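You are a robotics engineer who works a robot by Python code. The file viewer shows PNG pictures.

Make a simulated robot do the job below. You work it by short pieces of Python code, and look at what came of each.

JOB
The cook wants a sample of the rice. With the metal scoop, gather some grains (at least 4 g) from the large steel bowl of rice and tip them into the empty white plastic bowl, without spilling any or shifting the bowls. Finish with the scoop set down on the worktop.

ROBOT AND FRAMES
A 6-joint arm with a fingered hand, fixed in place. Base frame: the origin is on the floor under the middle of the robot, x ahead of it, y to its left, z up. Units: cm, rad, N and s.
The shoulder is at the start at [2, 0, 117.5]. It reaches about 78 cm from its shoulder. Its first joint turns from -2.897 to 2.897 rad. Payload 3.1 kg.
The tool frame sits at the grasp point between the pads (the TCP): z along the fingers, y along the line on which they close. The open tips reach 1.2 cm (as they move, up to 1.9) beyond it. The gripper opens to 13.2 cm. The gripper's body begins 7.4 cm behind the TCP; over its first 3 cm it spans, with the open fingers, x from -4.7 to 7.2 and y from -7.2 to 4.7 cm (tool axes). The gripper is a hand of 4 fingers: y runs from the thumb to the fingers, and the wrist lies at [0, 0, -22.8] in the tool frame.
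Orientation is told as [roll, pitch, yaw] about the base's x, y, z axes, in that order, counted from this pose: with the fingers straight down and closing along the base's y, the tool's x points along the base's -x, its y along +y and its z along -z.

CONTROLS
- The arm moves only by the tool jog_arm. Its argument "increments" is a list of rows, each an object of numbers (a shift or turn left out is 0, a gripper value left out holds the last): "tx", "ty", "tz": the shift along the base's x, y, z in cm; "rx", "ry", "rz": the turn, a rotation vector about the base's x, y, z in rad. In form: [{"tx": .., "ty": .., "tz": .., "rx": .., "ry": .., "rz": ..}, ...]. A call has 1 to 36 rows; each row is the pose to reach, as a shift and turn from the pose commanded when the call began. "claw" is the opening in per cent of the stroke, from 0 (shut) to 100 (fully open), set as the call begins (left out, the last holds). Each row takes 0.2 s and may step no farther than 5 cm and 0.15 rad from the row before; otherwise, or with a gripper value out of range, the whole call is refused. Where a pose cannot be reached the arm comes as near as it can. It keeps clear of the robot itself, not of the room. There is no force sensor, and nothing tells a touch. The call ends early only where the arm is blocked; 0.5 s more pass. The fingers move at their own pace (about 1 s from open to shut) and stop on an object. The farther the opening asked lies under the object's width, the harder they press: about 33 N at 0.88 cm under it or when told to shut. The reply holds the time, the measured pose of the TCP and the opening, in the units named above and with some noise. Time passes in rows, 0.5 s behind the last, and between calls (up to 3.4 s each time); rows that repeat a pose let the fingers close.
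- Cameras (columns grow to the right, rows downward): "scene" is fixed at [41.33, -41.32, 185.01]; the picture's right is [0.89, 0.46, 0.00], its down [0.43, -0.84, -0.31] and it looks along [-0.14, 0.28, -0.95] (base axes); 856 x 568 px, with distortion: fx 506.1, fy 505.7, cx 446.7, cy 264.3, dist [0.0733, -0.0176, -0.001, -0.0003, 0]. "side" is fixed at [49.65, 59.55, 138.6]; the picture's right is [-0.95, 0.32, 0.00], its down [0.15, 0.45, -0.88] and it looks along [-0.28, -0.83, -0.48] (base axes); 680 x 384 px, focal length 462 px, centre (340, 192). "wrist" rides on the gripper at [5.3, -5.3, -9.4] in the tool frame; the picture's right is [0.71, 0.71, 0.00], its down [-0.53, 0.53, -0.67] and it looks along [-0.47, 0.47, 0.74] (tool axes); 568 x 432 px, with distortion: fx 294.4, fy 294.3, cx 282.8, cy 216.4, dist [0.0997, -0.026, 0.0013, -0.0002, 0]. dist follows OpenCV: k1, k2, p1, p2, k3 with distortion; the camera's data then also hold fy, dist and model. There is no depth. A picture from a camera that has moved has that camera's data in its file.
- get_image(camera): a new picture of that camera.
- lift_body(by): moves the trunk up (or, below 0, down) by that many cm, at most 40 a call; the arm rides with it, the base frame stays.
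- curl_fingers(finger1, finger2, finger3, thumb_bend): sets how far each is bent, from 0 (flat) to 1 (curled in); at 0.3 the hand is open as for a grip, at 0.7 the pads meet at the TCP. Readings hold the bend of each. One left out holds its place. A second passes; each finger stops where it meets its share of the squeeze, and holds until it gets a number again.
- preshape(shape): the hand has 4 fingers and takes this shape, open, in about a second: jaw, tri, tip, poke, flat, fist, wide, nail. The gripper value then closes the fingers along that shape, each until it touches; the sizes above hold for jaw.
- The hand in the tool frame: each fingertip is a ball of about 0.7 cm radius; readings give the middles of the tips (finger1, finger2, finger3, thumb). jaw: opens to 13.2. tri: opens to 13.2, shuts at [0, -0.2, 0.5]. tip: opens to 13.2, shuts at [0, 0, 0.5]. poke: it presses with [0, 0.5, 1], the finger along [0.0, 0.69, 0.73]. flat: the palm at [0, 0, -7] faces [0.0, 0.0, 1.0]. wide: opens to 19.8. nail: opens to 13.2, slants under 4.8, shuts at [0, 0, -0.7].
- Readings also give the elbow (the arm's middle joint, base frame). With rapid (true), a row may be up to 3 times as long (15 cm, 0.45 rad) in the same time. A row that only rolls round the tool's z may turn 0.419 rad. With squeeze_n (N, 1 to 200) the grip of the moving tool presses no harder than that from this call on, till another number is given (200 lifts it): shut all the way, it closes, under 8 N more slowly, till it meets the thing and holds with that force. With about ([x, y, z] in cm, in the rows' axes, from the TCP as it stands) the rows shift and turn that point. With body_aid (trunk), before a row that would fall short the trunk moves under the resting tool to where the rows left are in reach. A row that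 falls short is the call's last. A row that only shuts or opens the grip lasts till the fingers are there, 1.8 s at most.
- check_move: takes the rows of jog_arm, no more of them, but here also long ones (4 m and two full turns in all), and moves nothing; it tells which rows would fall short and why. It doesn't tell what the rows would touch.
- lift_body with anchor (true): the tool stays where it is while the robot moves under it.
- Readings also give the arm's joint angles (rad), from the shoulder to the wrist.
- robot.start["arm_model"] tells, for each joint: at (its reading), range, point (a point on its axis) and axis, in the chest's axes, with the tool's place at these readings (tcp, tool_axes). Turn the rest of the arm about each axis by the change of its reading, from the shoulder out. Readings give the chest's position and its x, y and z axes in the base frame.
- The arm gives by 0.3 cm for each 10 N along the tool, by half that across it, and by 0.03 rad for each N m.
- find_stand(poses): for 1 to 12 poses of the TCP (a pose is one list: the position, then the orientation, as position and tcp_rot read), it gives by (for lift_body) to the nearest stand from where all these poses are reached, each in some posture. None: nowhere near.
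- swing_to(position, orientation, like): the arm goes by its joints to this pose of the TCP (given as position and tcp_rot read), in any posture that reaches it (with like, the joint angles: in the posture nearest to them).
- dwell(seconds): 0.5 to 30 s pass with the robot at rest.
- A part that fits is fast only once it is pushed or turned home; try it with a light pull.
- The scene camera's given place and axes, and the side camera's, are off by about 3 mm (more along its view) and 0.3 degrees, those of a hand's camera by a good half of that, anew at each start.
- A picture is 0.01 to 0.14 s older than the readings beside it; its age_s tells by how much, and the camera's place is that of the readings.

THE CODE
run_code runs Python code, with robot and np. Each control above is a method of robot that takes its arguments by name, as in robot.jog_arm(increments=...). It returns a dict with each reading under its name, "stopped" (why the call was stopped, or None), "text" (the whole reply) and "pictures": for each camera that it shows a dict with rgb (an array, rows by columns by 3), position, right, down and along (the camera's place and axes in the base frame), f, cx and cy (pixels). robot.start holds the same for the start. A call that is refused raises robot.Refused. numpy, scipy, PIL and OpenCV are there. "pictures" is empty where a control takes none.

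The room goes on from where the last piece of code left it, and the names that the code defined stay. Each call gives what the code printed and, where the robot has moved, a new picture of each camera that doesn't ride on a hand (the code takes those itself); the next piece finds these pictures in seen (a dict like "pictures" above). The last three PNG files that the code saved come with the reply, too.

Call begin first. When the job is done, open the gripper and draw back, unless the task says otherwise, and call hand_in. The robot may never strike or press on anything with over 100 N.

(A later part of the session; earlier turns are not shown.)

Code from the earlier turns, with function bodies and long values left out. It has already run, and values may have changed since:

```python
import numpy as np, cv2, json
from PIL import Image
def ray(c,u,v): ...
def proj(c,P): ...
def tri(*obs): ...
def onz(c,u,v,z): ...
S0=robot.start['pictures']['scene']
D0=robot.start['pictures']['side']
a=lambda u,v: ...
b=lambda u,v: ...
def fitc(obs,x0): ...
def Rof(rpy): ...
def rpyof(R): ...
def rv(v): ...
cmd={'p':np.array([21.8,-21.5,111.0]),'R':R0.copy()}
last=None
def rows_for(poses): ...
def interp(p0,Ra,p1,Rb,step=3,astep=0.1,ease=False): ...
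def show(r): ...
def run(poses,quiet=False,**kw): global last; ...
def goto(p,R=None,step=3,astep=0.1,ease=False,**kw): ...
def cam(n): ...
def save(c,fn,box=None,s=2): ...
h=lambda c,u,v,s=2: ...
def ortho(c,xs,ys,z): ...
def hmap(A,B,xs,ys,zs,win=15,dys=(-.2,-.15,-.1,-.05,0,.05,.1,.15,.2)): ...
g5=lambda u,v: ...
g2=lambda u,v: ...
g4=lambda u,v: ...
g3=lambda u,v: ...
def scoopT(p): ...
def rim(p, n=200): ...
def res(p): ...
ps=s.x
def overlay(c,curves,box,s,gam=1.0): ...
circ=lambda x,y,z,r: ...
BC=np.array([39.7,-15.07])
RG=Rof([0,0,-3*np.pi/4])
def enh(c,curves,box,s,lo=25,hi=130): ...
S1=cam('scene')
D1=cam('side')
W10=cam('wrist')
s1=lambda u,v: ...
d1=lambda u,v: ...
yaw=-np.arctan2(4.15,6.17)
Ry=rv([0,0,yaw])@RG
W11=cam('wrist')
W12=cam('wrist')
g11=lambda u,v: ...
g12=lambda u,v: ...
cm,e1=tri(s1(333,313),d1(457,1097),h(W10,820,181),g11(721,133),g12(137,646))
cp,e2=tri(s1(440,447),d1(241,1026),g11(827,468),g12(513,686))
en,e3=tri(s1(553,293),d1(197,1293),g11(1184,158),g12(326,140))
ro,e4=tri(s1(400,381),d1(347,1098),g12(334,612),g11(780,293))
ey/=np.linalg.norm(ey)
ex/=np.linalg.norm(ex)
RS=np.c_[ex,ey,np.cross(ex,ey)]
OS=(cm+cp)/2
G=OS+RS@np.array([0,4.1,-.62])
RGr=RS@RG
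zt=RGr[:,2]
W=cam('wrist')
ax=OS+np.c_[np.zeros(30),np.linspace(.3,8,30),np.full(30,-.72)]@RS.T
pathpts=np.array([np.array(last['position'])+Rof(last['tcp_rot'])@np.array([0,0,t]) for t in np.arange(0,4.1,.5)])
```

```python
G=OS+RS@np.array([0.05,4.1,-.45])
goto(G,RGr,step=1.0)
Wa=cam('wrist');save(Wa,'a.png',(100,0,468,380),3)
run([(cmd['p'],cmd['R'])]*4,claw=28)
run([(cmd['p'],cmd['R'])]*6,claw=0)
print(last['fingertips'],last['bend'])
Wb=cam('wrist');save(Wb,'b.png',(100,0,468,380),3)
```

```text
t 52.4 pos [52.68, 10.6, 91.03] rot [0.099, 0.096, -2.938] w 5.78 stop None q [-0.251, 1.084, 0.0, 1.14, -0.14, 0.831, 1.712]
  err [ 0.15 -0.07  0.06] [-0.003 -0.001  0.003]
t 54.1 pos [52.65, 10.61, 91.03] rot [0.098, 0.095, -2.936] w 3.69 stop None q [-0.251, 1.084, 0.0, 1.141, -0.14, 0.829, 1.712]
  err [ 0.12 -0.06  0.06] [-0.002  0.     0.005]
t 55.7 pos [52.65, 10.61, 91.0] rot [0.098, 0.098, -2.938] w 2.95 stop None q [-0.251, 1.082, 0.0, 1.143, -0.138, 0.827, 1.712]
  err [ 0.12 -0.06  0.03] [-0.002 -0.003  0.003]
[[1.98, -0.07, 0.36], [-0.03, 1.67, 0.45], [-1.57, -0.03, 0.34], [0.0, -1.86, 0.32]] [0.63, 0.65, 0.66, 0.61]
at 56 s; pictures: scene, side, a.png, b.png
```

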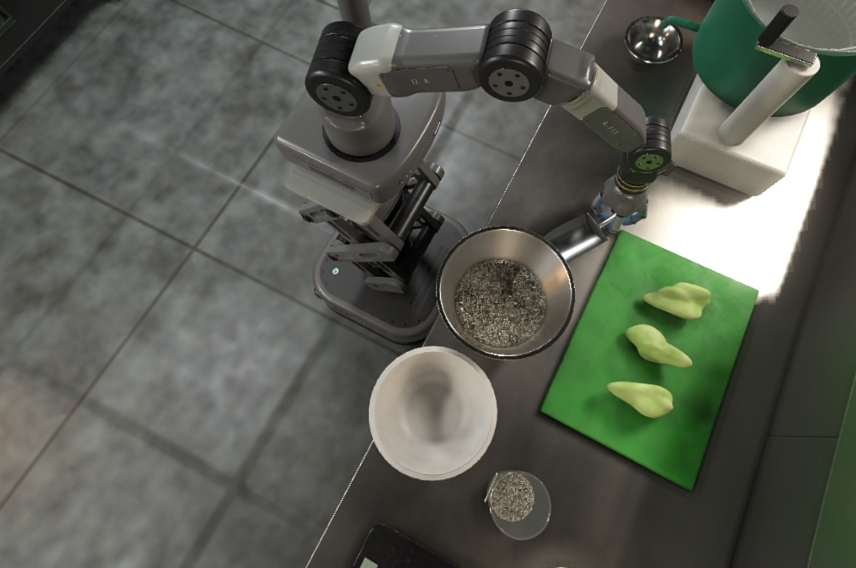

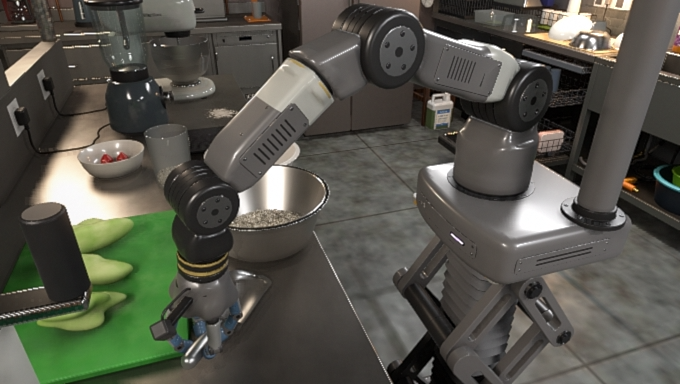

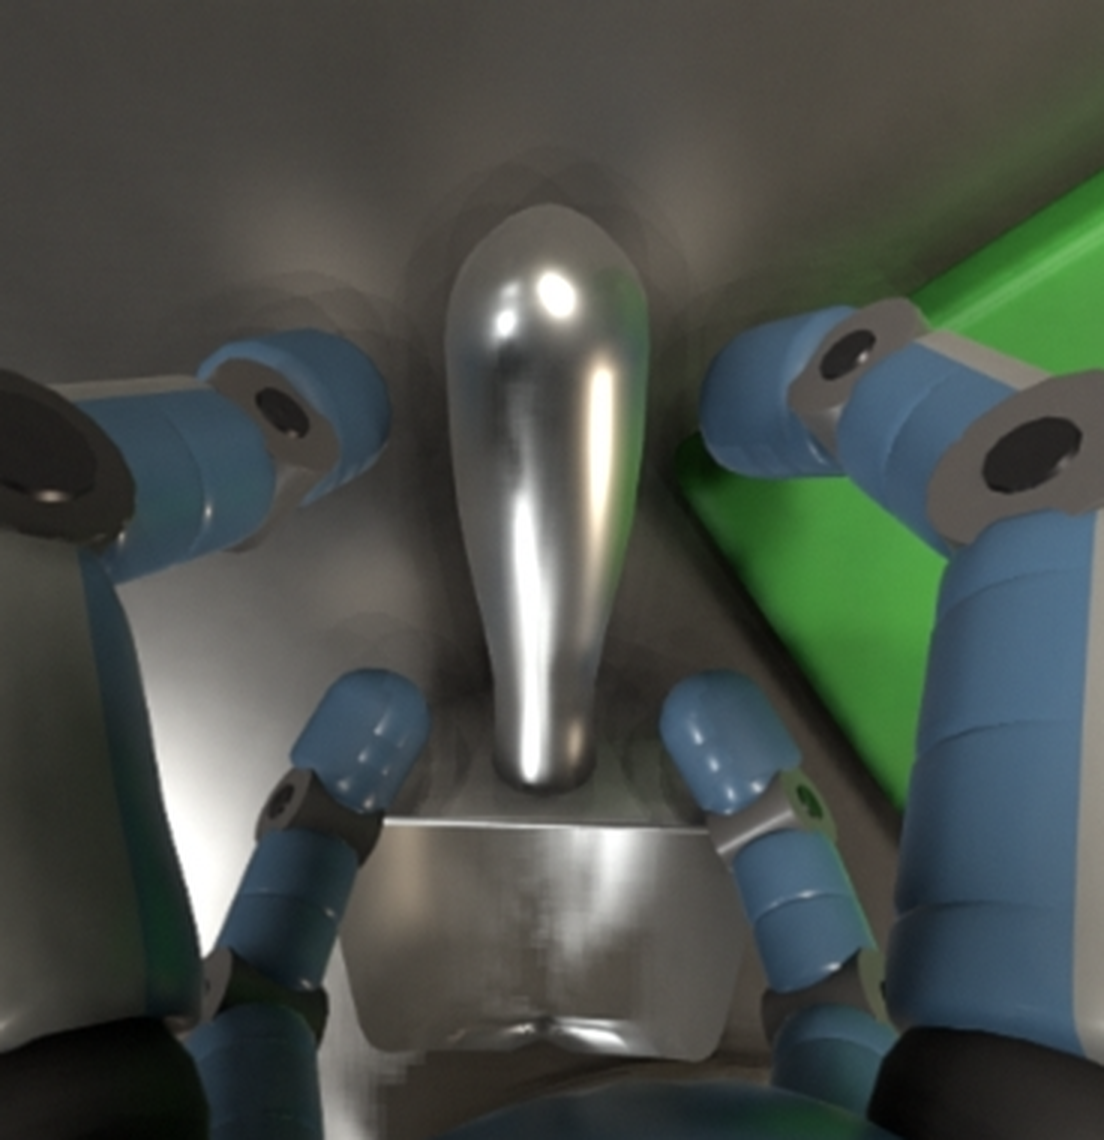

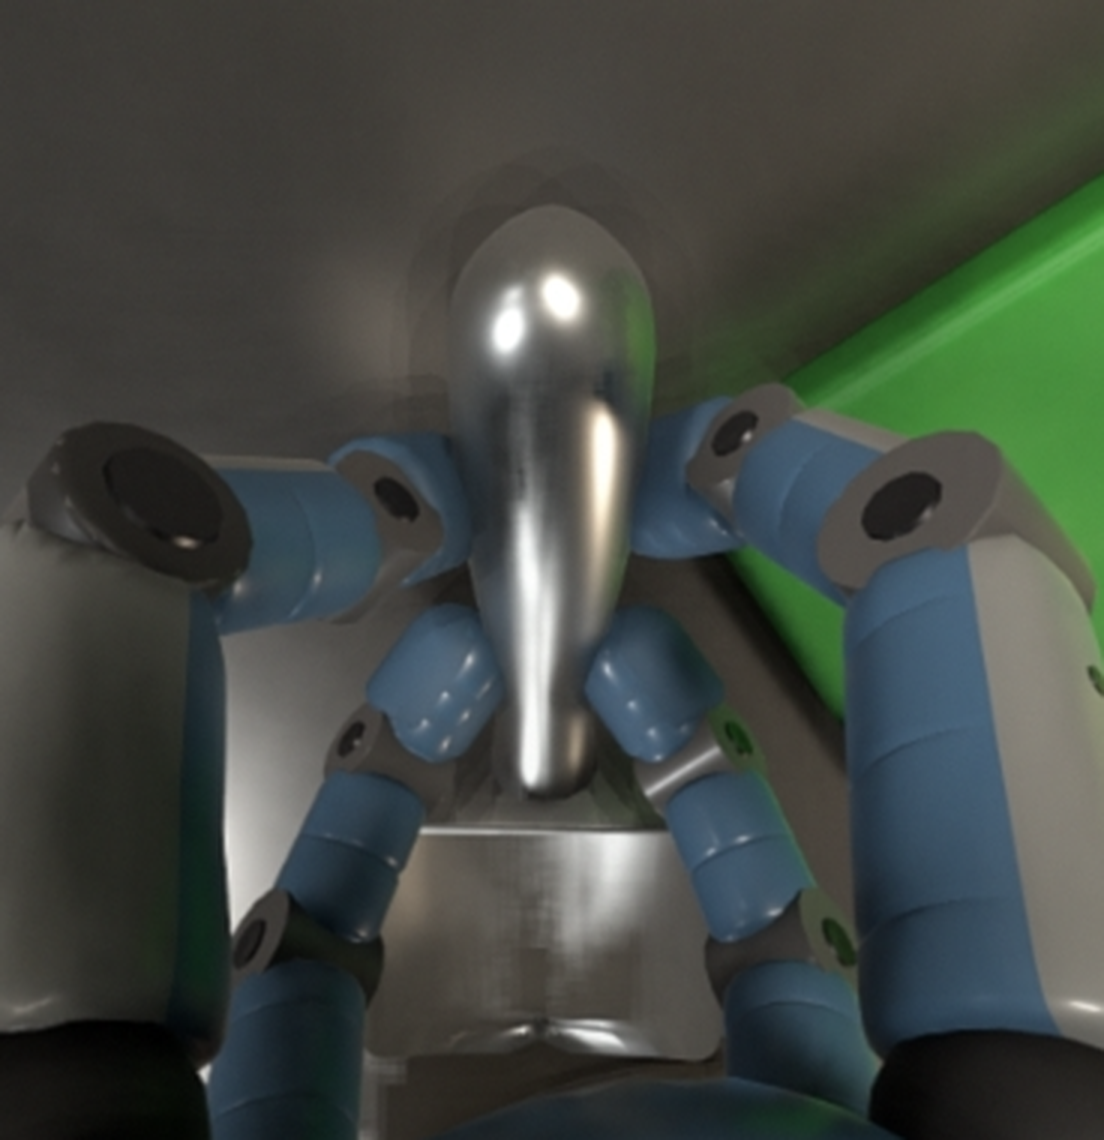

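```python
Ggrasp=cmd['p'].copy();Rgrasp=cmd['R'].copy()
goto(G+[0,0,1.5],step=.5,quiet=True)
goto(G+[0,0,4]+ey*2.5+[-1.5,0,0],step=.8)
print(last['fingertips'],last['bend'])
Wc=cam('wrist');save(Wc,'a.png',(100,0,468,380),3)
```

```text
t 58.2 pos [52.37, 12.73, 94.97] rot [0.097, 0.097, -2.935] w 2.96 stop None q [-0.291, 1.011, 0.0, 1.124, -0.131, 0.922, 1.737]
  err [-0.05 -0.01  0.  ] [-0.001 -0.002  0.006]
[[1.98, -0.07, 0.36], [-0.03, 1.67, 0.45], [-1.57, -0.03, 0.34], [0.0, -1.86, 0.32]] [0.63, 0.65, 0.66, 0.61]
at 58 s; pictures: scene, side, a.png
```

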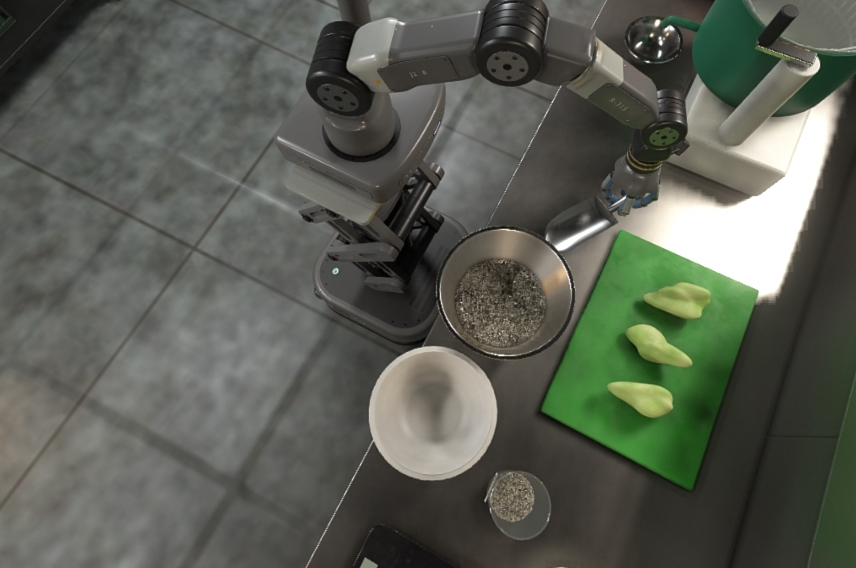

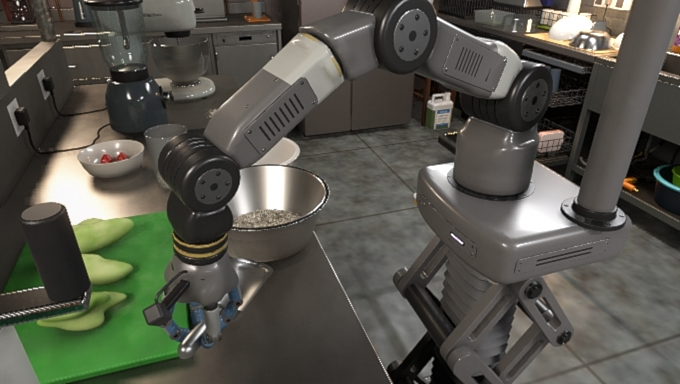

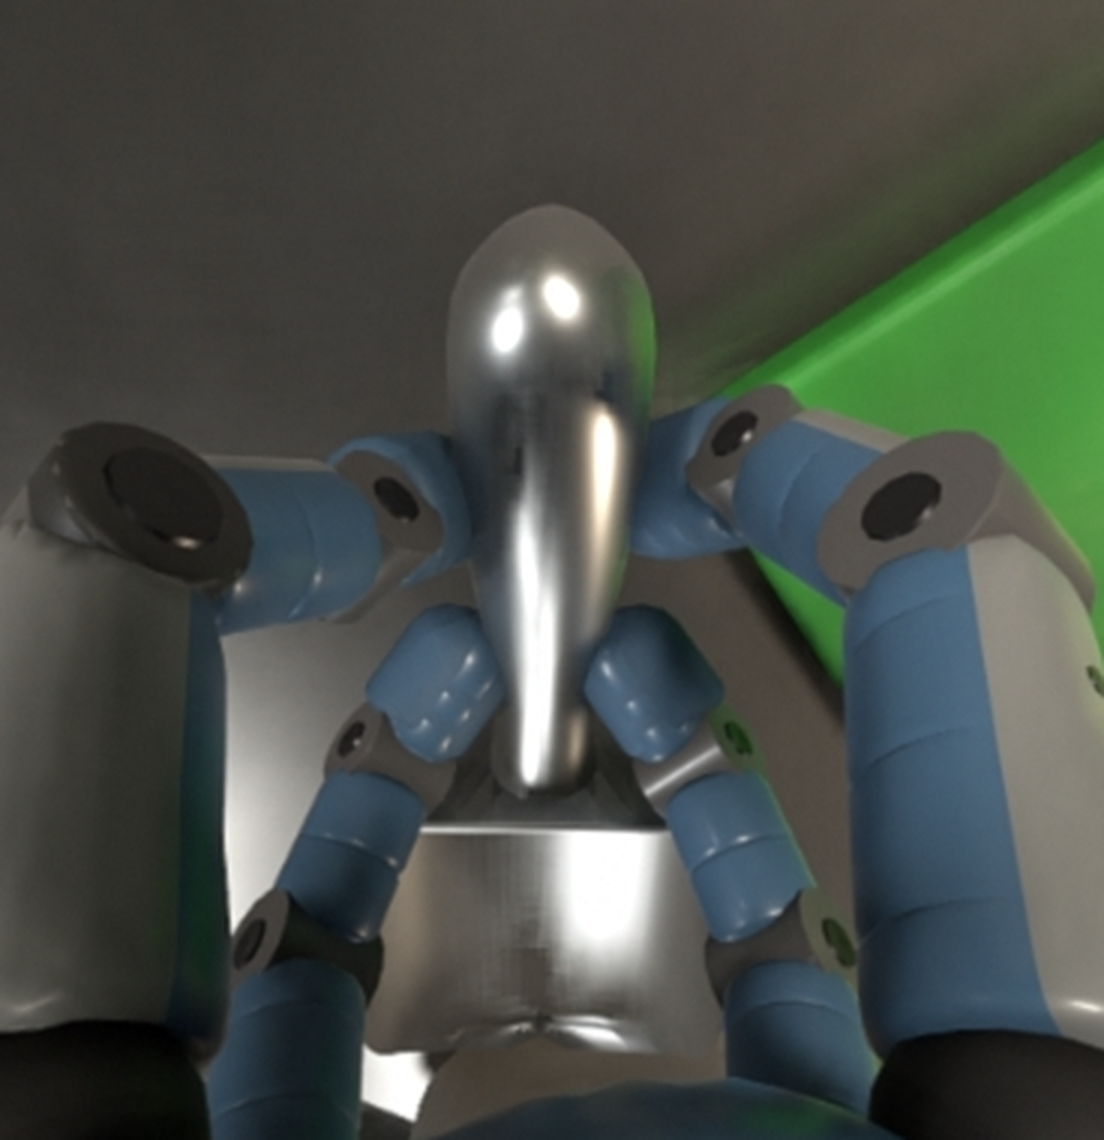

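```python
goto([49,15,104],step=2,quiet=True)
RSp=np.c_[-D0['along'],D0['right'],-D0['down']];u_,_,v_=np.linalg.svd(RSp);RSp=u_@v_
pl=[(np.array([36,16,110.]),RG),(np.array([30,20,116.]),RSp@RG)]
print(robot.check_move(increments=rows_for(pl))['text'])
for p,R in pl: goto(p,R,quiet=True,ease=True)
P1=run([(cmd['p'],cmd['R'])]*3)
Dp=cam('side');Sp=cam('scene');Wd=cam('wrist')
# scoop model frame in the tool frame
T_R=Rgrasp.T@RS;T_o=Rgrasp.T@(OS-np.array([52.62,10.62,91.0]))
def scoop_world(r,pts):
    Rt=Rof(r['tcp_rot']);return np.array(r['position'])+(T_o+pts@T_R.T)@Rt.T
floor=np.c_[np.zeros(27),-np.arange(27)*.5,np.full(27,-3.4)]
rp=rim(ps,40)[0]
uv=proj(Dp,scoop_world(P1,np.array([[0,-4,-1.]])))[0].astype(int);box=(uv[0]-110,uv[1]-50,uv[0]+140,uv[1]+50);print(box)
A=overlay(Dp,[],box,6,.7);B=overlay(Dp,[(scoop_world(P1,rp),(255,255,0)),(scoop_world(P1,floor),(255,0,0))],box,6,.7)
Image.fromarray(np.vstack([A,B])).save('a.png')
save(Wd,'b.png',(100,0,468,380),3)
```

```text
every row is in reach
fingertips at the last pose, as now bent (base frame): [[29.1, 21.8, 116.3], [31.4, 20.8, 116.2], [30.8, 18.8, 115.2], [28.5, 19.5, 115.1]]
t 67.8 pos [29.97, 19.92, 115.93] rot [0.365, 0.344, -1.046] w 2.92 stop None q [-0.374, -0.103, 0.0, 2.14, 0.513, 0.84, -0.384]
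  err [-0.03 -0.08 -0.07] [-0.003  0.002 -0.001]
(np.int64(210), np.int64(137), np.int64(460), np.int64(237))
at 68 s; pictures: scene, side, a.png, b.png
```

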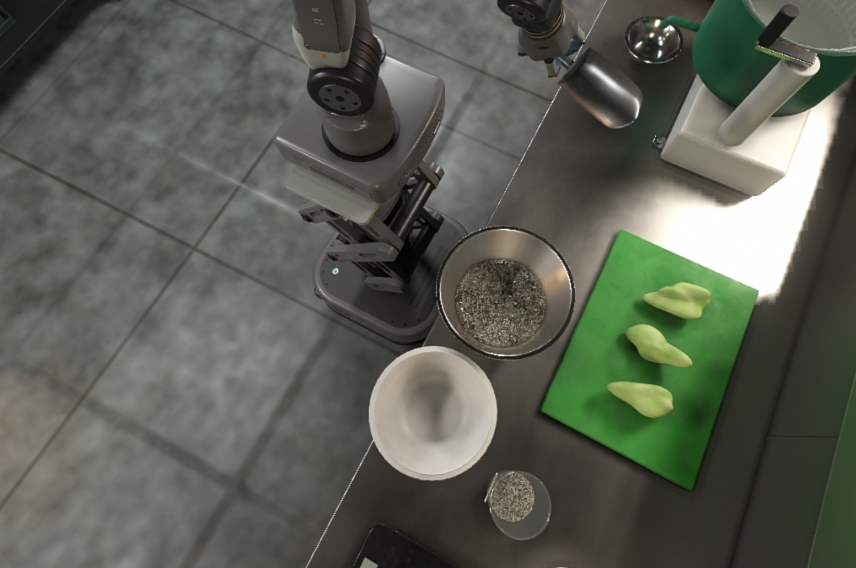

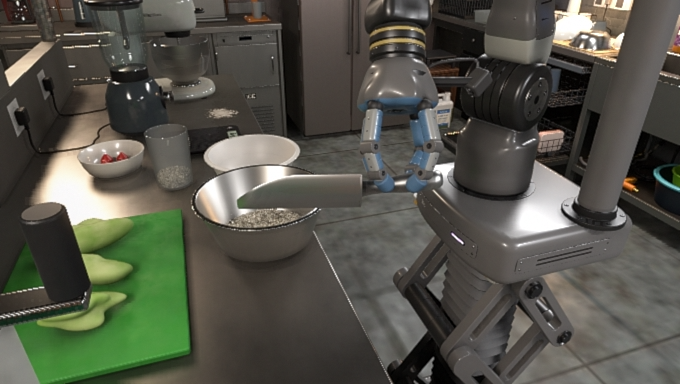

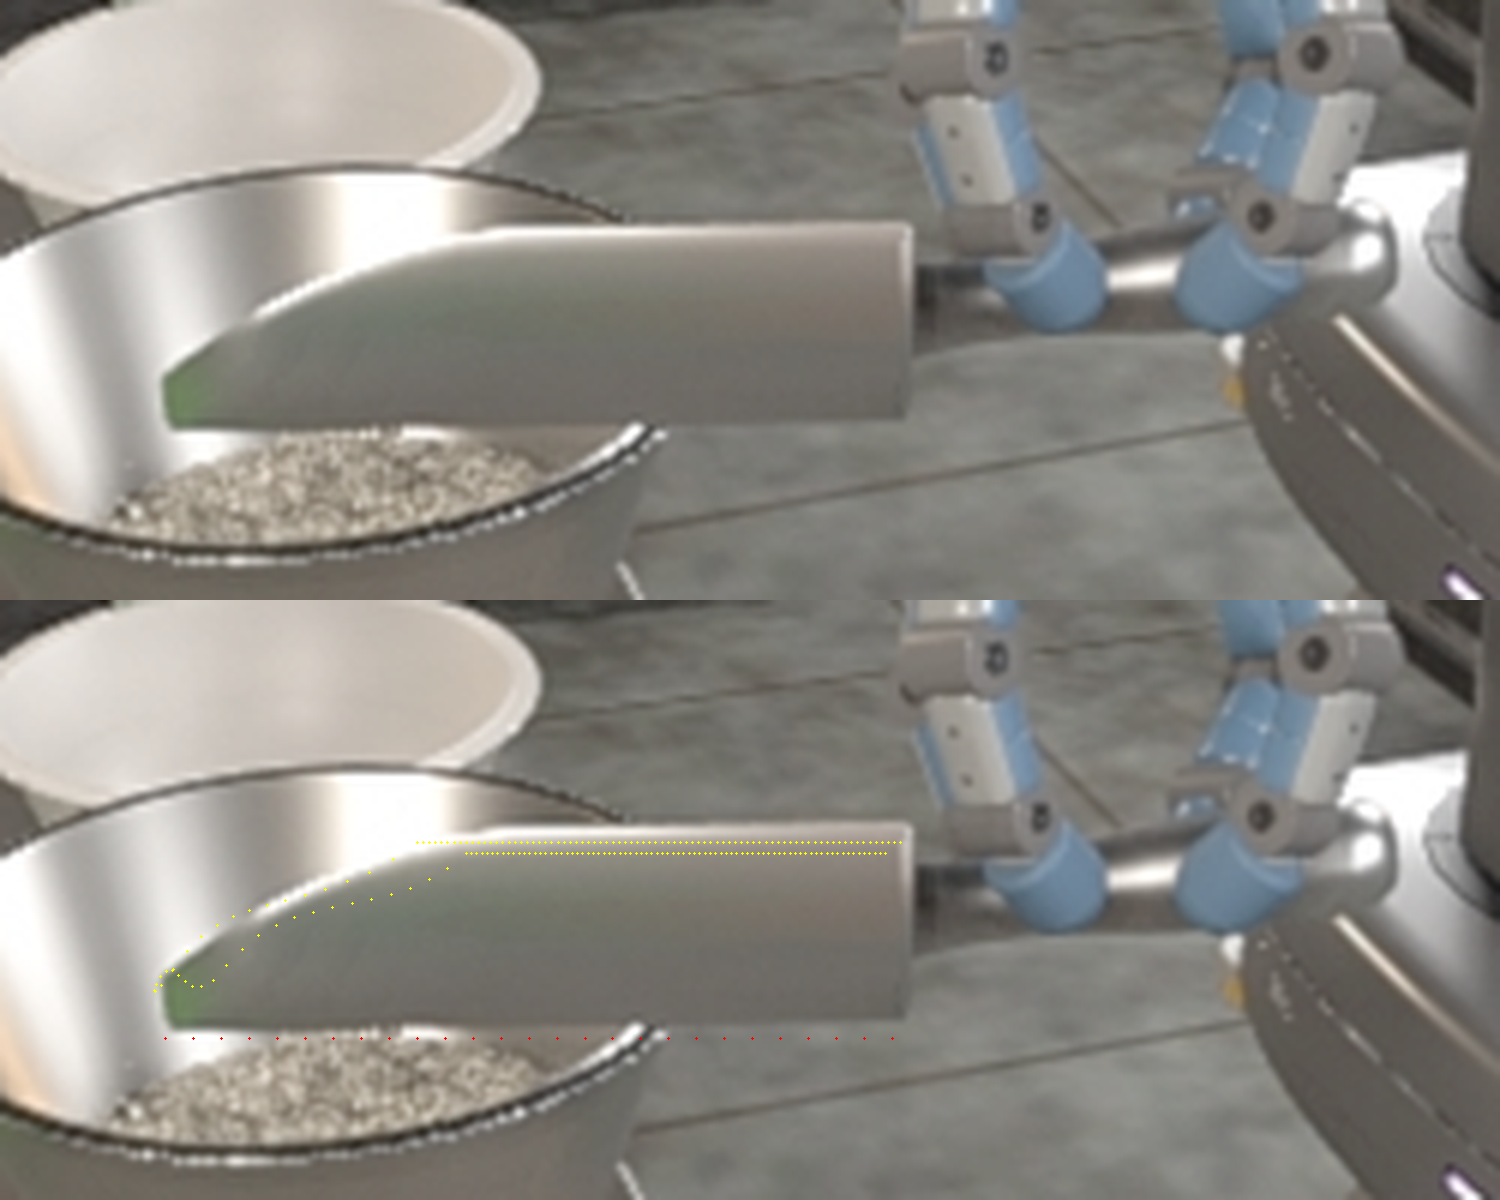

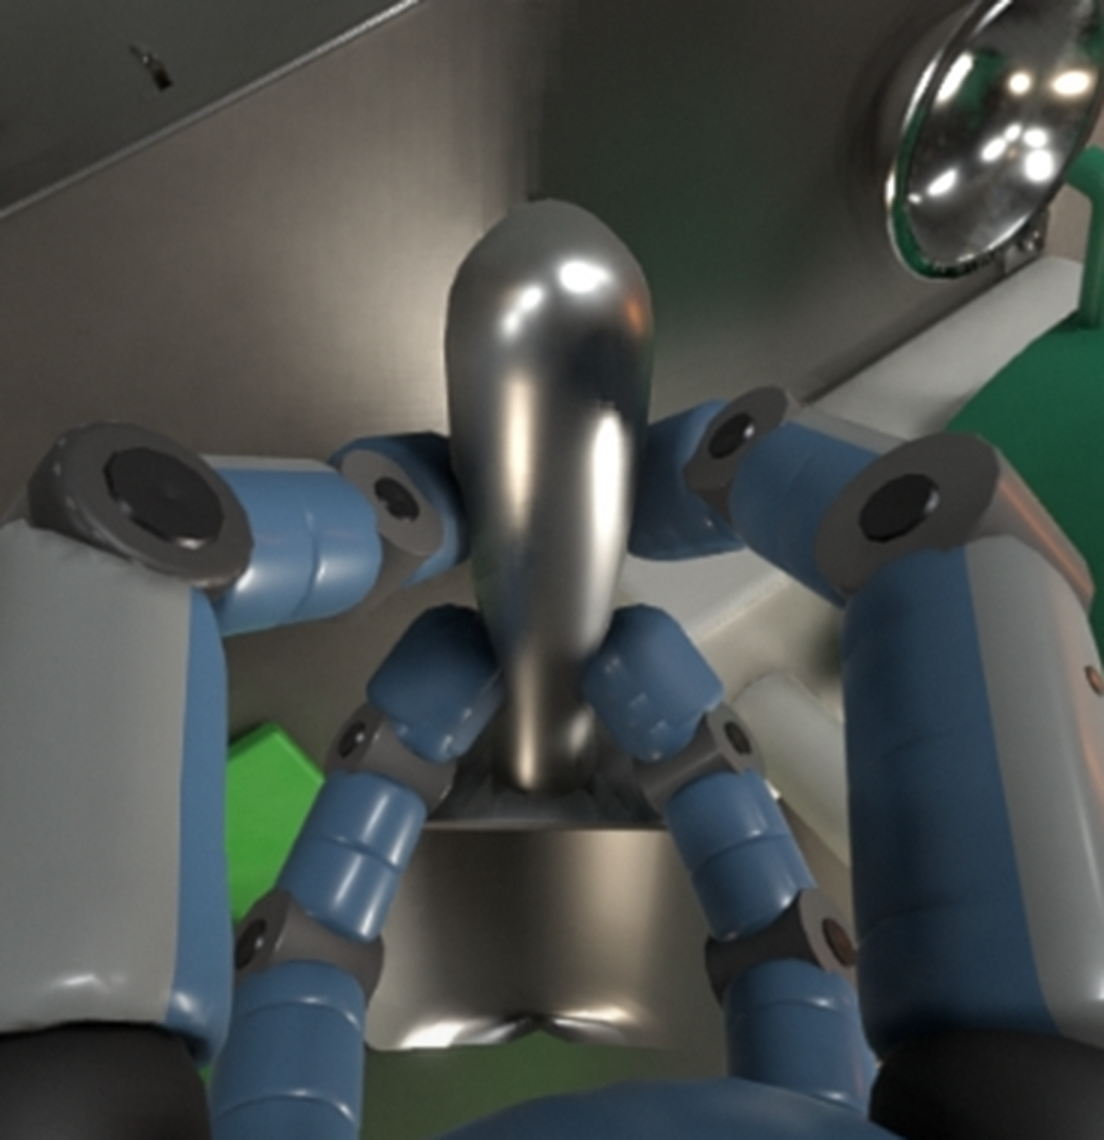

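```python
tipw=lambda r:np.array(r['position'])+np.array(r['fingertips'])@Rof(r['tcp_rot']).T
print('tips px',((proj(Dp,tipw(P1))-box[:2]+.5)*6-.5).round())
uvs=proj(Sp,scoop_world(P1,np.array([[0,-5,-1.]])))[0].astype(int);bs=(uvs[0]-70,uvs[1]-60,uvs[0]+60,uvs[1]+50)
Image.fromarray(overlay(Sp,[(scoop_world(P1,rp),(255,255,0)),(scoop_world(P1,floor),(255,0,0))],bs,8,.7)).save('b.png')
RSf=rv([0,0,np.radians(161.5)])@rv([0.0,0,0])
pl=[(np.array([33,14,116.]),rv([0,0,np.radians(110)])@RG),(np.array([35,11,118.]),RSf@RG)]
print(robot.check_move(increments=rows_for(pl))['text'])
for p,R in pl: goto(p,R,quiet=True)
P2=run([(cmd['p'],cmd['R'])]*3)
Df=cam('side');Sf=cam('scene')
uv=proj(Df,scoop_world(P2,np.array([[0,-7,-1.]])))[0].astype(int);bf=(uv[0]-70,uv[1]-65,uv[0]+70,uv[1]+65);print(bf)
A=overlay(Df,[],bf,6,.7);B=overlay(Df,[(scoop_world(P2,rp),(255,255,0)),(scoop_world(P2,floor),(255,0,0)),(tipw(P2),(0,255,0))],bf,6,.7)
Image.fromarray(np.hstack([A,B])).save('a.png')
```

```text
tips px [[1216.  291.]
 [1069.  287.]
 [1056.  292.]
 [1186.  291.]]
every row is in reach
fingertips at the last pose, as now bent (base frame): [[33.2, 10.1, 117.6], [34.3, 12.4, 117.7], [36.4, 11.7, 117.7], [35.8, 9.4, 117.7]]
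t 73.6 pos [35.0, 11.07, 117.96] rot [-0.004, 0.003, 0.458] w 2.93 stop None q [-0.323, 0.159, 0.0, 1.655, -0.003, 1.33, -1.707]
  err [ 0.    0.07 -0.04] [-0.005  0.001 -0.005]
(np.int64(252), np.int64(124), np.int64(392), np.int64(254))
at 74 s; pictures: scene, side, b.png, a.png
```

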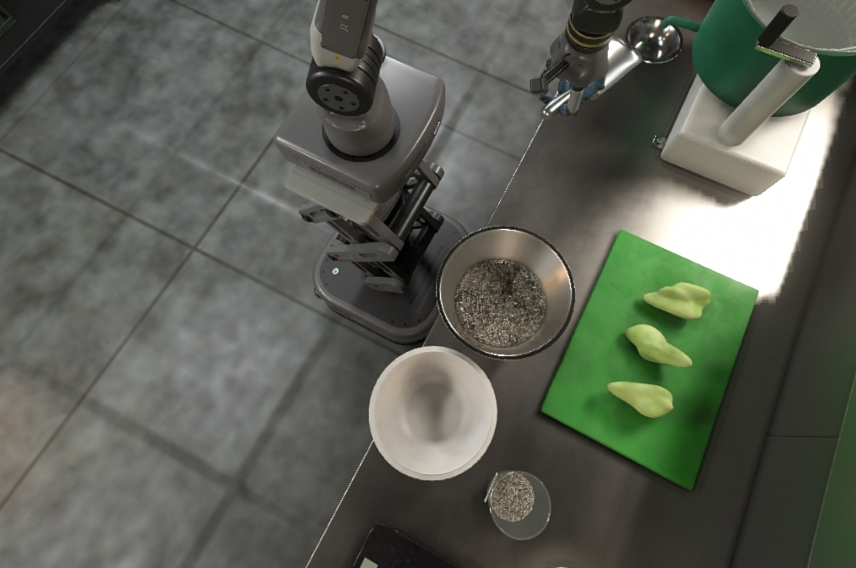

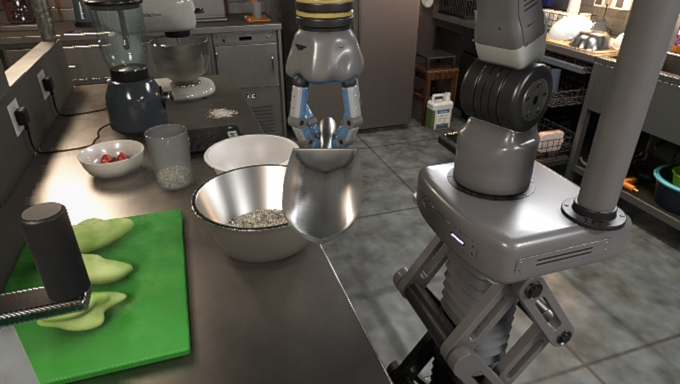

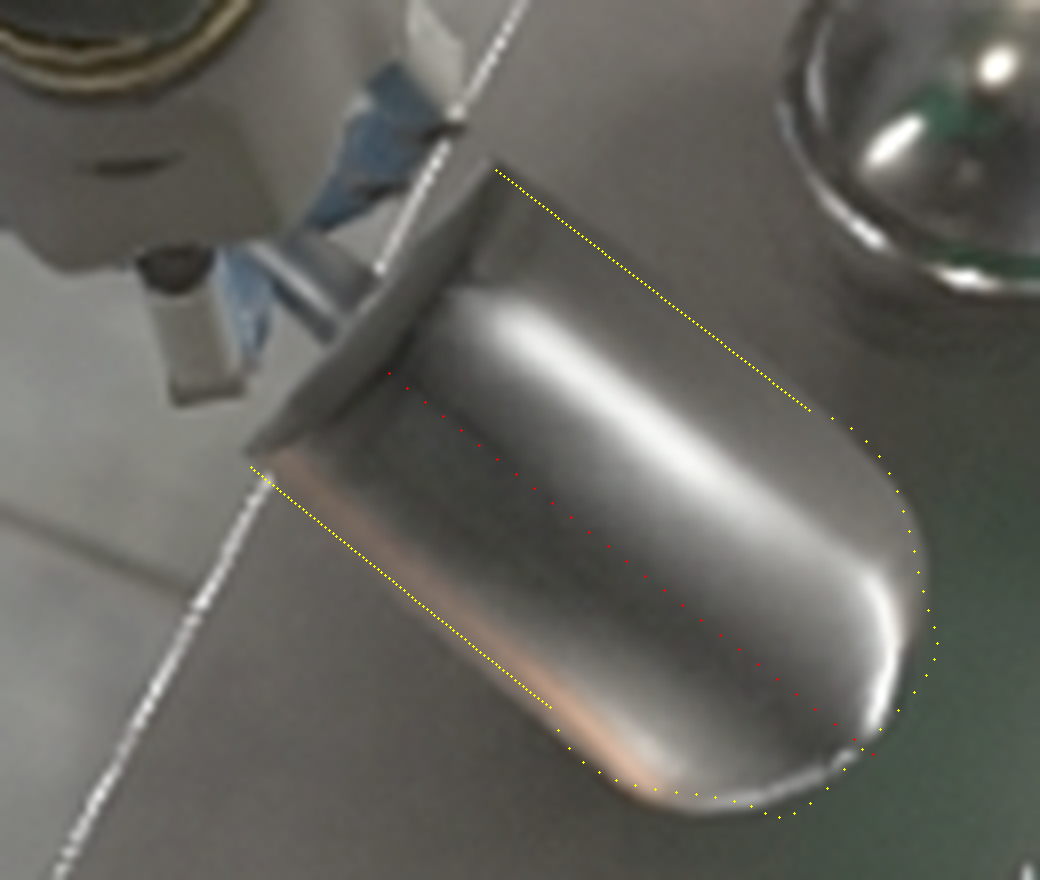

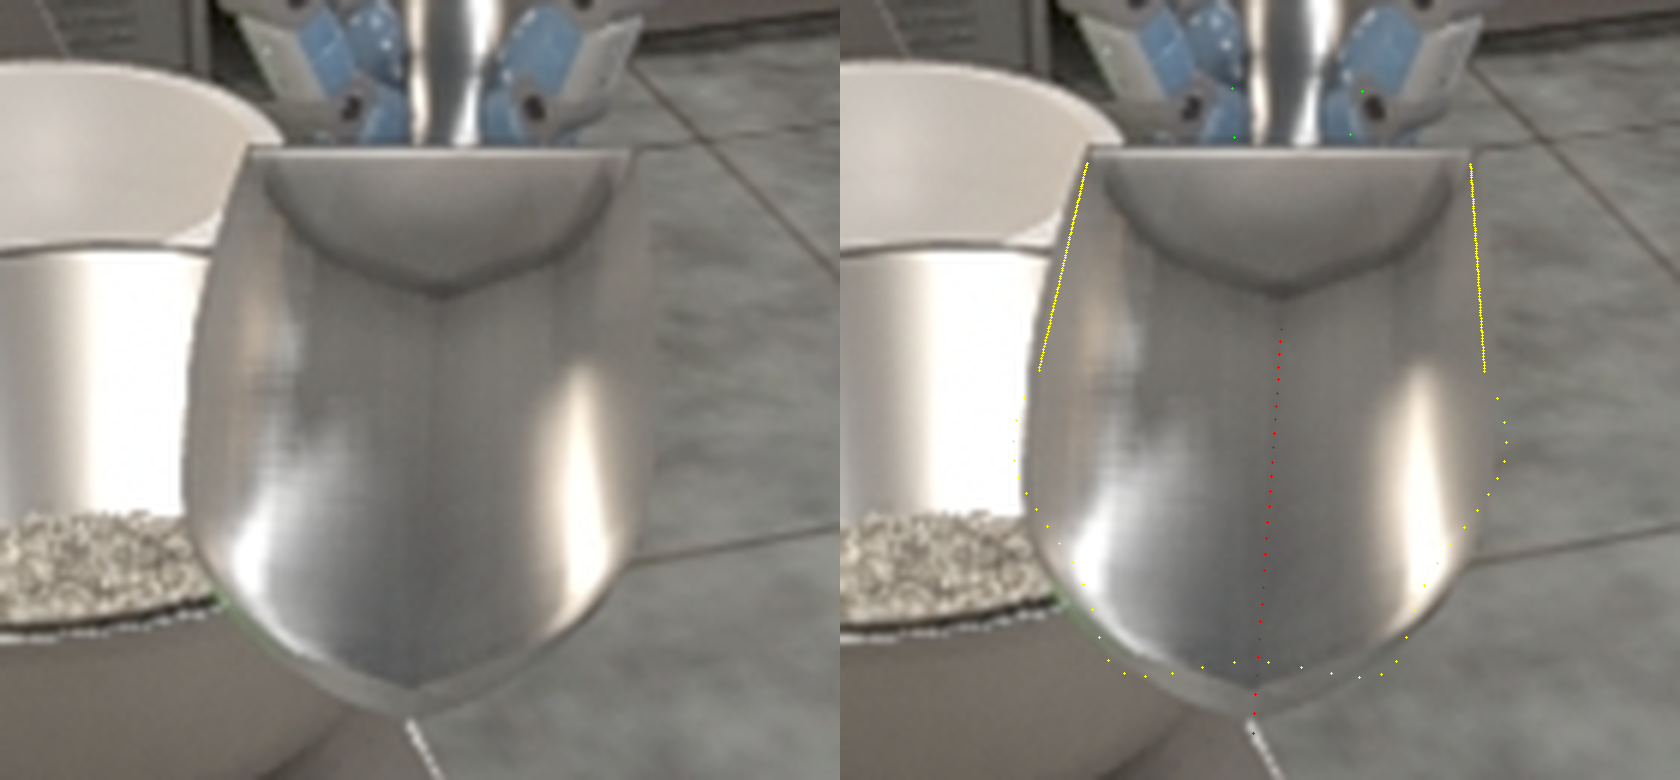

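```python
LIP=np.array([0,-12.95,-3.35])
sec=np.array([[0,-3.35],[.5,-3.22],[1,-3.05],[1.5,-2.78],[1.95,-2.45],[2.35,-2.1],[2.75,-1.65],[3.2,-.9],[3.45,-.3],[3.5,.1]])
yf=lambda z:np.interp(z,[-3.35,-2.45,-1.4,-.6,.1],[-12.95,-13.05,-11.4,-9.6,-7.3])
body=np.array([[sx*x,y,z] for x,z in sec for sx in(-1,1) for y in np.linspace(yf(z),.15,14)])
hy=np.array([.3,2.8,4.5,6,7.8,8.6,9.05]);hr=np.array([.82,.82,1.0,1.12,1.12,.8,.2])
hand=np.array([[r*np.cos(t),y,-.62+r*np.sin(t)] for y in np.linspace(.3,9.05,20) for r in [np.interp(y,hy,hr)] for t in np.linspace(0,2*np.pi,12,endpoint=False)])
sph=np.array([[np.cos(t)*np.cos(f),np.sin(t)*np.cos(f),np.sin(f)] for t in np.linspace(0,2*np.pi,8,endpoint=False) for f in (-1.2,-.6,0,.6,1.2)])
fing=np.vstack([np.array([r*np.cos(t),r*np.sin(t),z])+sph*1.0 for t in np.arange(4)*np.pi/2 for r,z in [(1.9,.3),(3,-1),(4.4,-3.6),(4.2,-6),(4,-8)]]+[np.array([5.3,-5.3,-9.4])+sph*2.5])
to_tool=lambda P:T_o+P@T_R.T
bodyT,handT=to_tool(body),np.vstack([to_tool(hand),fing]);lipT=to_tool(LIP)
def pose(L,pitch,yaw=0,roll=0):
    R=rv([0,0,np.radians(yaw)])@rv([np.radians(pitch),0,0])@rv([0,np.radians(roll),0])@T_R.T
    return np.array(L,float)-R@lipT,R
def lip_now(r): 
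    R=Rof(r['tcp_rot']);e=R@T_R[:,1]
    return (np.array(r['position'])+R@lipT).round(2),round(float(np.degrees(np.arcsin(e[2]))),1)
steel=(BC,np.array([[0,88.3],[6.5,88.3],[8.85,89.55],[11.25,98.25],[12.4,98.3]]))
WC=np.array([37.67,-39.08])
white=(WC,np.array([[0,88.5],[4.5,88.5],[7,90],[8.6,92.5],[9.8,96.4],[10.8,96.4]]))
def clear(P,bowl):
    c,pr=bowl;q=np.c_[np.hypot(*(P[:,:2]-c).T),P[:,2]]
    A=pr[:-1];B=pr[1:]-A
    t=np.clip(((q[:,None]-A)*B).sum(2)/(B*B).sum(1),0,1)
    d=np.linalg.norm(q[:,None]-A-t[...,None]*B,axis=2).min(1)
    inside=(q[:,0]<pr[-1,0])&(q[:,1]<np.interp(q[:,0],pr[:,0],pr[:,1]))
    return np.where(inside,-d,d)
front=body[:,1]<-8
def rep(L,pitch,yaw=0,bowl=steel):
    p,R=pose(L,pitch,yaw);cb=clear(p+bodyT@R.T,bowl);ch=clear(p+handT@R.T,bowl)
    return round(cb[front].min(),2),round(cb[~front].min(),2),round(ch.min(),2)
X=BC[0]
dig=[(-13.2,91,48),(-13.5,88.7,48),(-15,88.65,42),(-17,88.65,36),(-19,88.65,31),(-21,88.65,28),(-21.8,88.8,26.5),(-22.6,89.25,24.5),(-23.15,89.7,23),(-23.6,91,19),(-24.1,92.5,14),(-24.6,94,9),(-24.9,96,3),(-24.9,98,-3),(-24.5,100.5,-8)]
for y,z,pt in dig: print(y,z,pt,rep([X,y,z],pt),pose([X,y,z],pt)[0].round(1))
pl=[(np.array([35,11,115.]),rv([0,0,1.4])@RG),pose([X,-14,104],0),pose([X,-13.2,102],48)]+[pose([X,y,z],pt) for y,z,pt in dig]
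print(robot.check_move(increments=rows_for(pl))['text'])
```

```text
-13.2 91 48 (np.float64(2.7), np.float64(2.16), np.float64(4.33)) [ 39.9  -4.  105.6]
-13.5 88.7 48 (np.float64(0.4), np.float64(0.93), np.float64(2.72)) [ 39.9  -4.3 103.3]
-15 88.65 42 (np.float64(0.35), np.float64(1.17), np.float64(2.08)) [ 39.9  -4.3 102.2]
-17 88.65 36 (np.float64(0.35), np.float64(1.98), np.float64(1.59)) [ 39.9  -4.9 101. ]
-19 88.65 31 (np.float64(0.35), np.float64(2.94), np.float64(1.24)) [39.9 -5.9 99.9]
-21 88.65 28 (np.float64(0.35), np.float64(2.72), np.float64(1.2)) [39.9 -7.3 99.2]
-21.8 88.8 26.5 (np.float64(0.33), np.float64(2.75), np.float64(1.18)) [39.9 -7.8 99. ]
-22.6 89.25 24.5 (np.float64(0.36), np.float64(3.04), np.float64(1.23)) [39.9 -8.3 99. ]
-23.15 89.7 23 (np.float64(0.35), np.float64(3.37), np.float64(1.39)) [39.9 -8.6 99.1]
-23.6 91 19 (np.float64(0.33), np.float64(4.34), np.float64(1.27)) [39.9 -8.4 99.3]
-24.1 92.5 14 (np.float64(0.34), np.float64(4.64), np.float64(1.04)) [39.9 -8.3 99.5]
-24.6 94 9 (np.float64(0.34), np.float64(4.82), np.float64(0.8)) [39.9 -8.2 99.6]
-24.9 96 3 (np.float64(0.68), np.float64(5.28), np.float64(0.6)) [39.9 -8.  99.8]
-24.9 98 -3 (np.float64(1.3), np.float64(5.94), np.float64(0.38)) [ 39.9  -7.7 100. ]
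-24.5 100.5 -8 (np.float64(2.89), np.float64(6.84), np.float64(0.98)) [ 39.9  -7.2 101. ]
every row is in reach
fingertips at the last pose, as now bent (base frame): [[41.2, -5.9, 100.5], [41.0, -8.4, 100.9], [38.7, -8.4, 100.9], [38.5, -5.9, 100.5]]
at 74 s; pictures: scene, side
```

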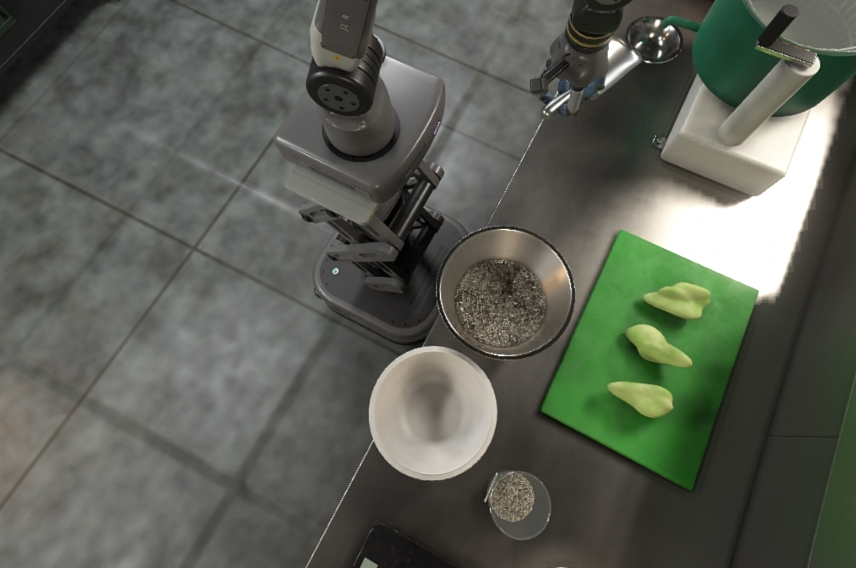

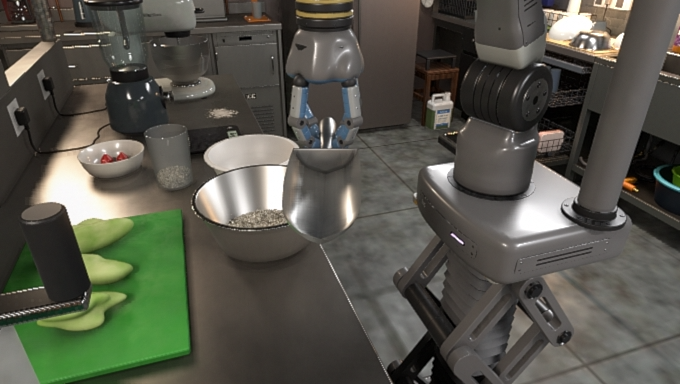

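```python
goto(*pl[0],quiet=True);goto(*pose([X,-14,106],0),quiet=True)
cur={'L':np.array([X,-14,106.]),'pt':0,'yaw':0,'roll':0}
def lipmove(way,step=1.0,astep=3.0,hold=0,**kw):
    poses=[]
    for wpt in way:
        L,pt=np.array(wpt[0],float),wpt[1];yw=wpt[2] if len(wpt)>2 else cur['yaw'];rl=wpt[3] if len(wpt)>3 else cur['roll']
        n=max(1,int(np.ceil(max(np.linalg.norm(L-cur['L'])/step,abs(pt-cur['pt'])/astep,abs(yw-cur['yaw'])/astep,abs(rl-cur['roll'])/astep)-1e-6)))
        for t in np.arange(1,n+1)/n:
            poses.append(pose(cur['L']+(L-cur['L'])*t,cur['pt']+(pt-cur['pt'])*t,cur['yaw']+(yw-cur['yaw'])*t,cur['roll']+(rl-cur['roll'])*t))
        cur.update(L=L,pt=pt,yaw=yw,roll=rl)
    poses+=[poses[-1]]*hold
    r=run(poses,quiet=True,**kw);print('t',r['time_s'],'lip',*lip_now(r),'aim',cur['L'],cur['pt'],'w',r['grip_width'],'trunk',r['chest position'][2]);return r
lipmove([([X,-13.2,100],48)],step=2,astep=5)
r=lipmove([([X,-13.2,91],48)],step=1.2,hold=2)
def views(r,tag=''):
    W=cam('wrist');D=cam('side');S=cam('scene')
    Rt=Rof(r['tcp_rot']);P=np.array(r['position'])+bodyT[::14]@Rt.T
    cv=[(circ(*BC,98.23,12.4),(255,0,0)),(P,(255,255,0))]
    Image.fromarray(overlay(W,cv,(190,240,380,380),6,.8)).save('a.png')
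    Image.fromarray(np.hstack([overlay(D,cv,(180,110,345,275),4,.8),overlay(S,cv,(425,210,590,375),4,.8)])).save('b.png')
    return W,D,S
V0=views(r)
```

```text
t 82.9 lip [ 39.74 -13.48  99.99] 47.8 aim [ 39.7 -13.2 100. ] 48 w 2.95 trunk 117.51
t 85.9 lip [ 39.71 -13.27  91.08] 47.8 aim [ 39.7 -13.2  91. ] 48 w 2.95 trunk 117.51
at 86 s; pictures: scene, side, a.png, b.png
```

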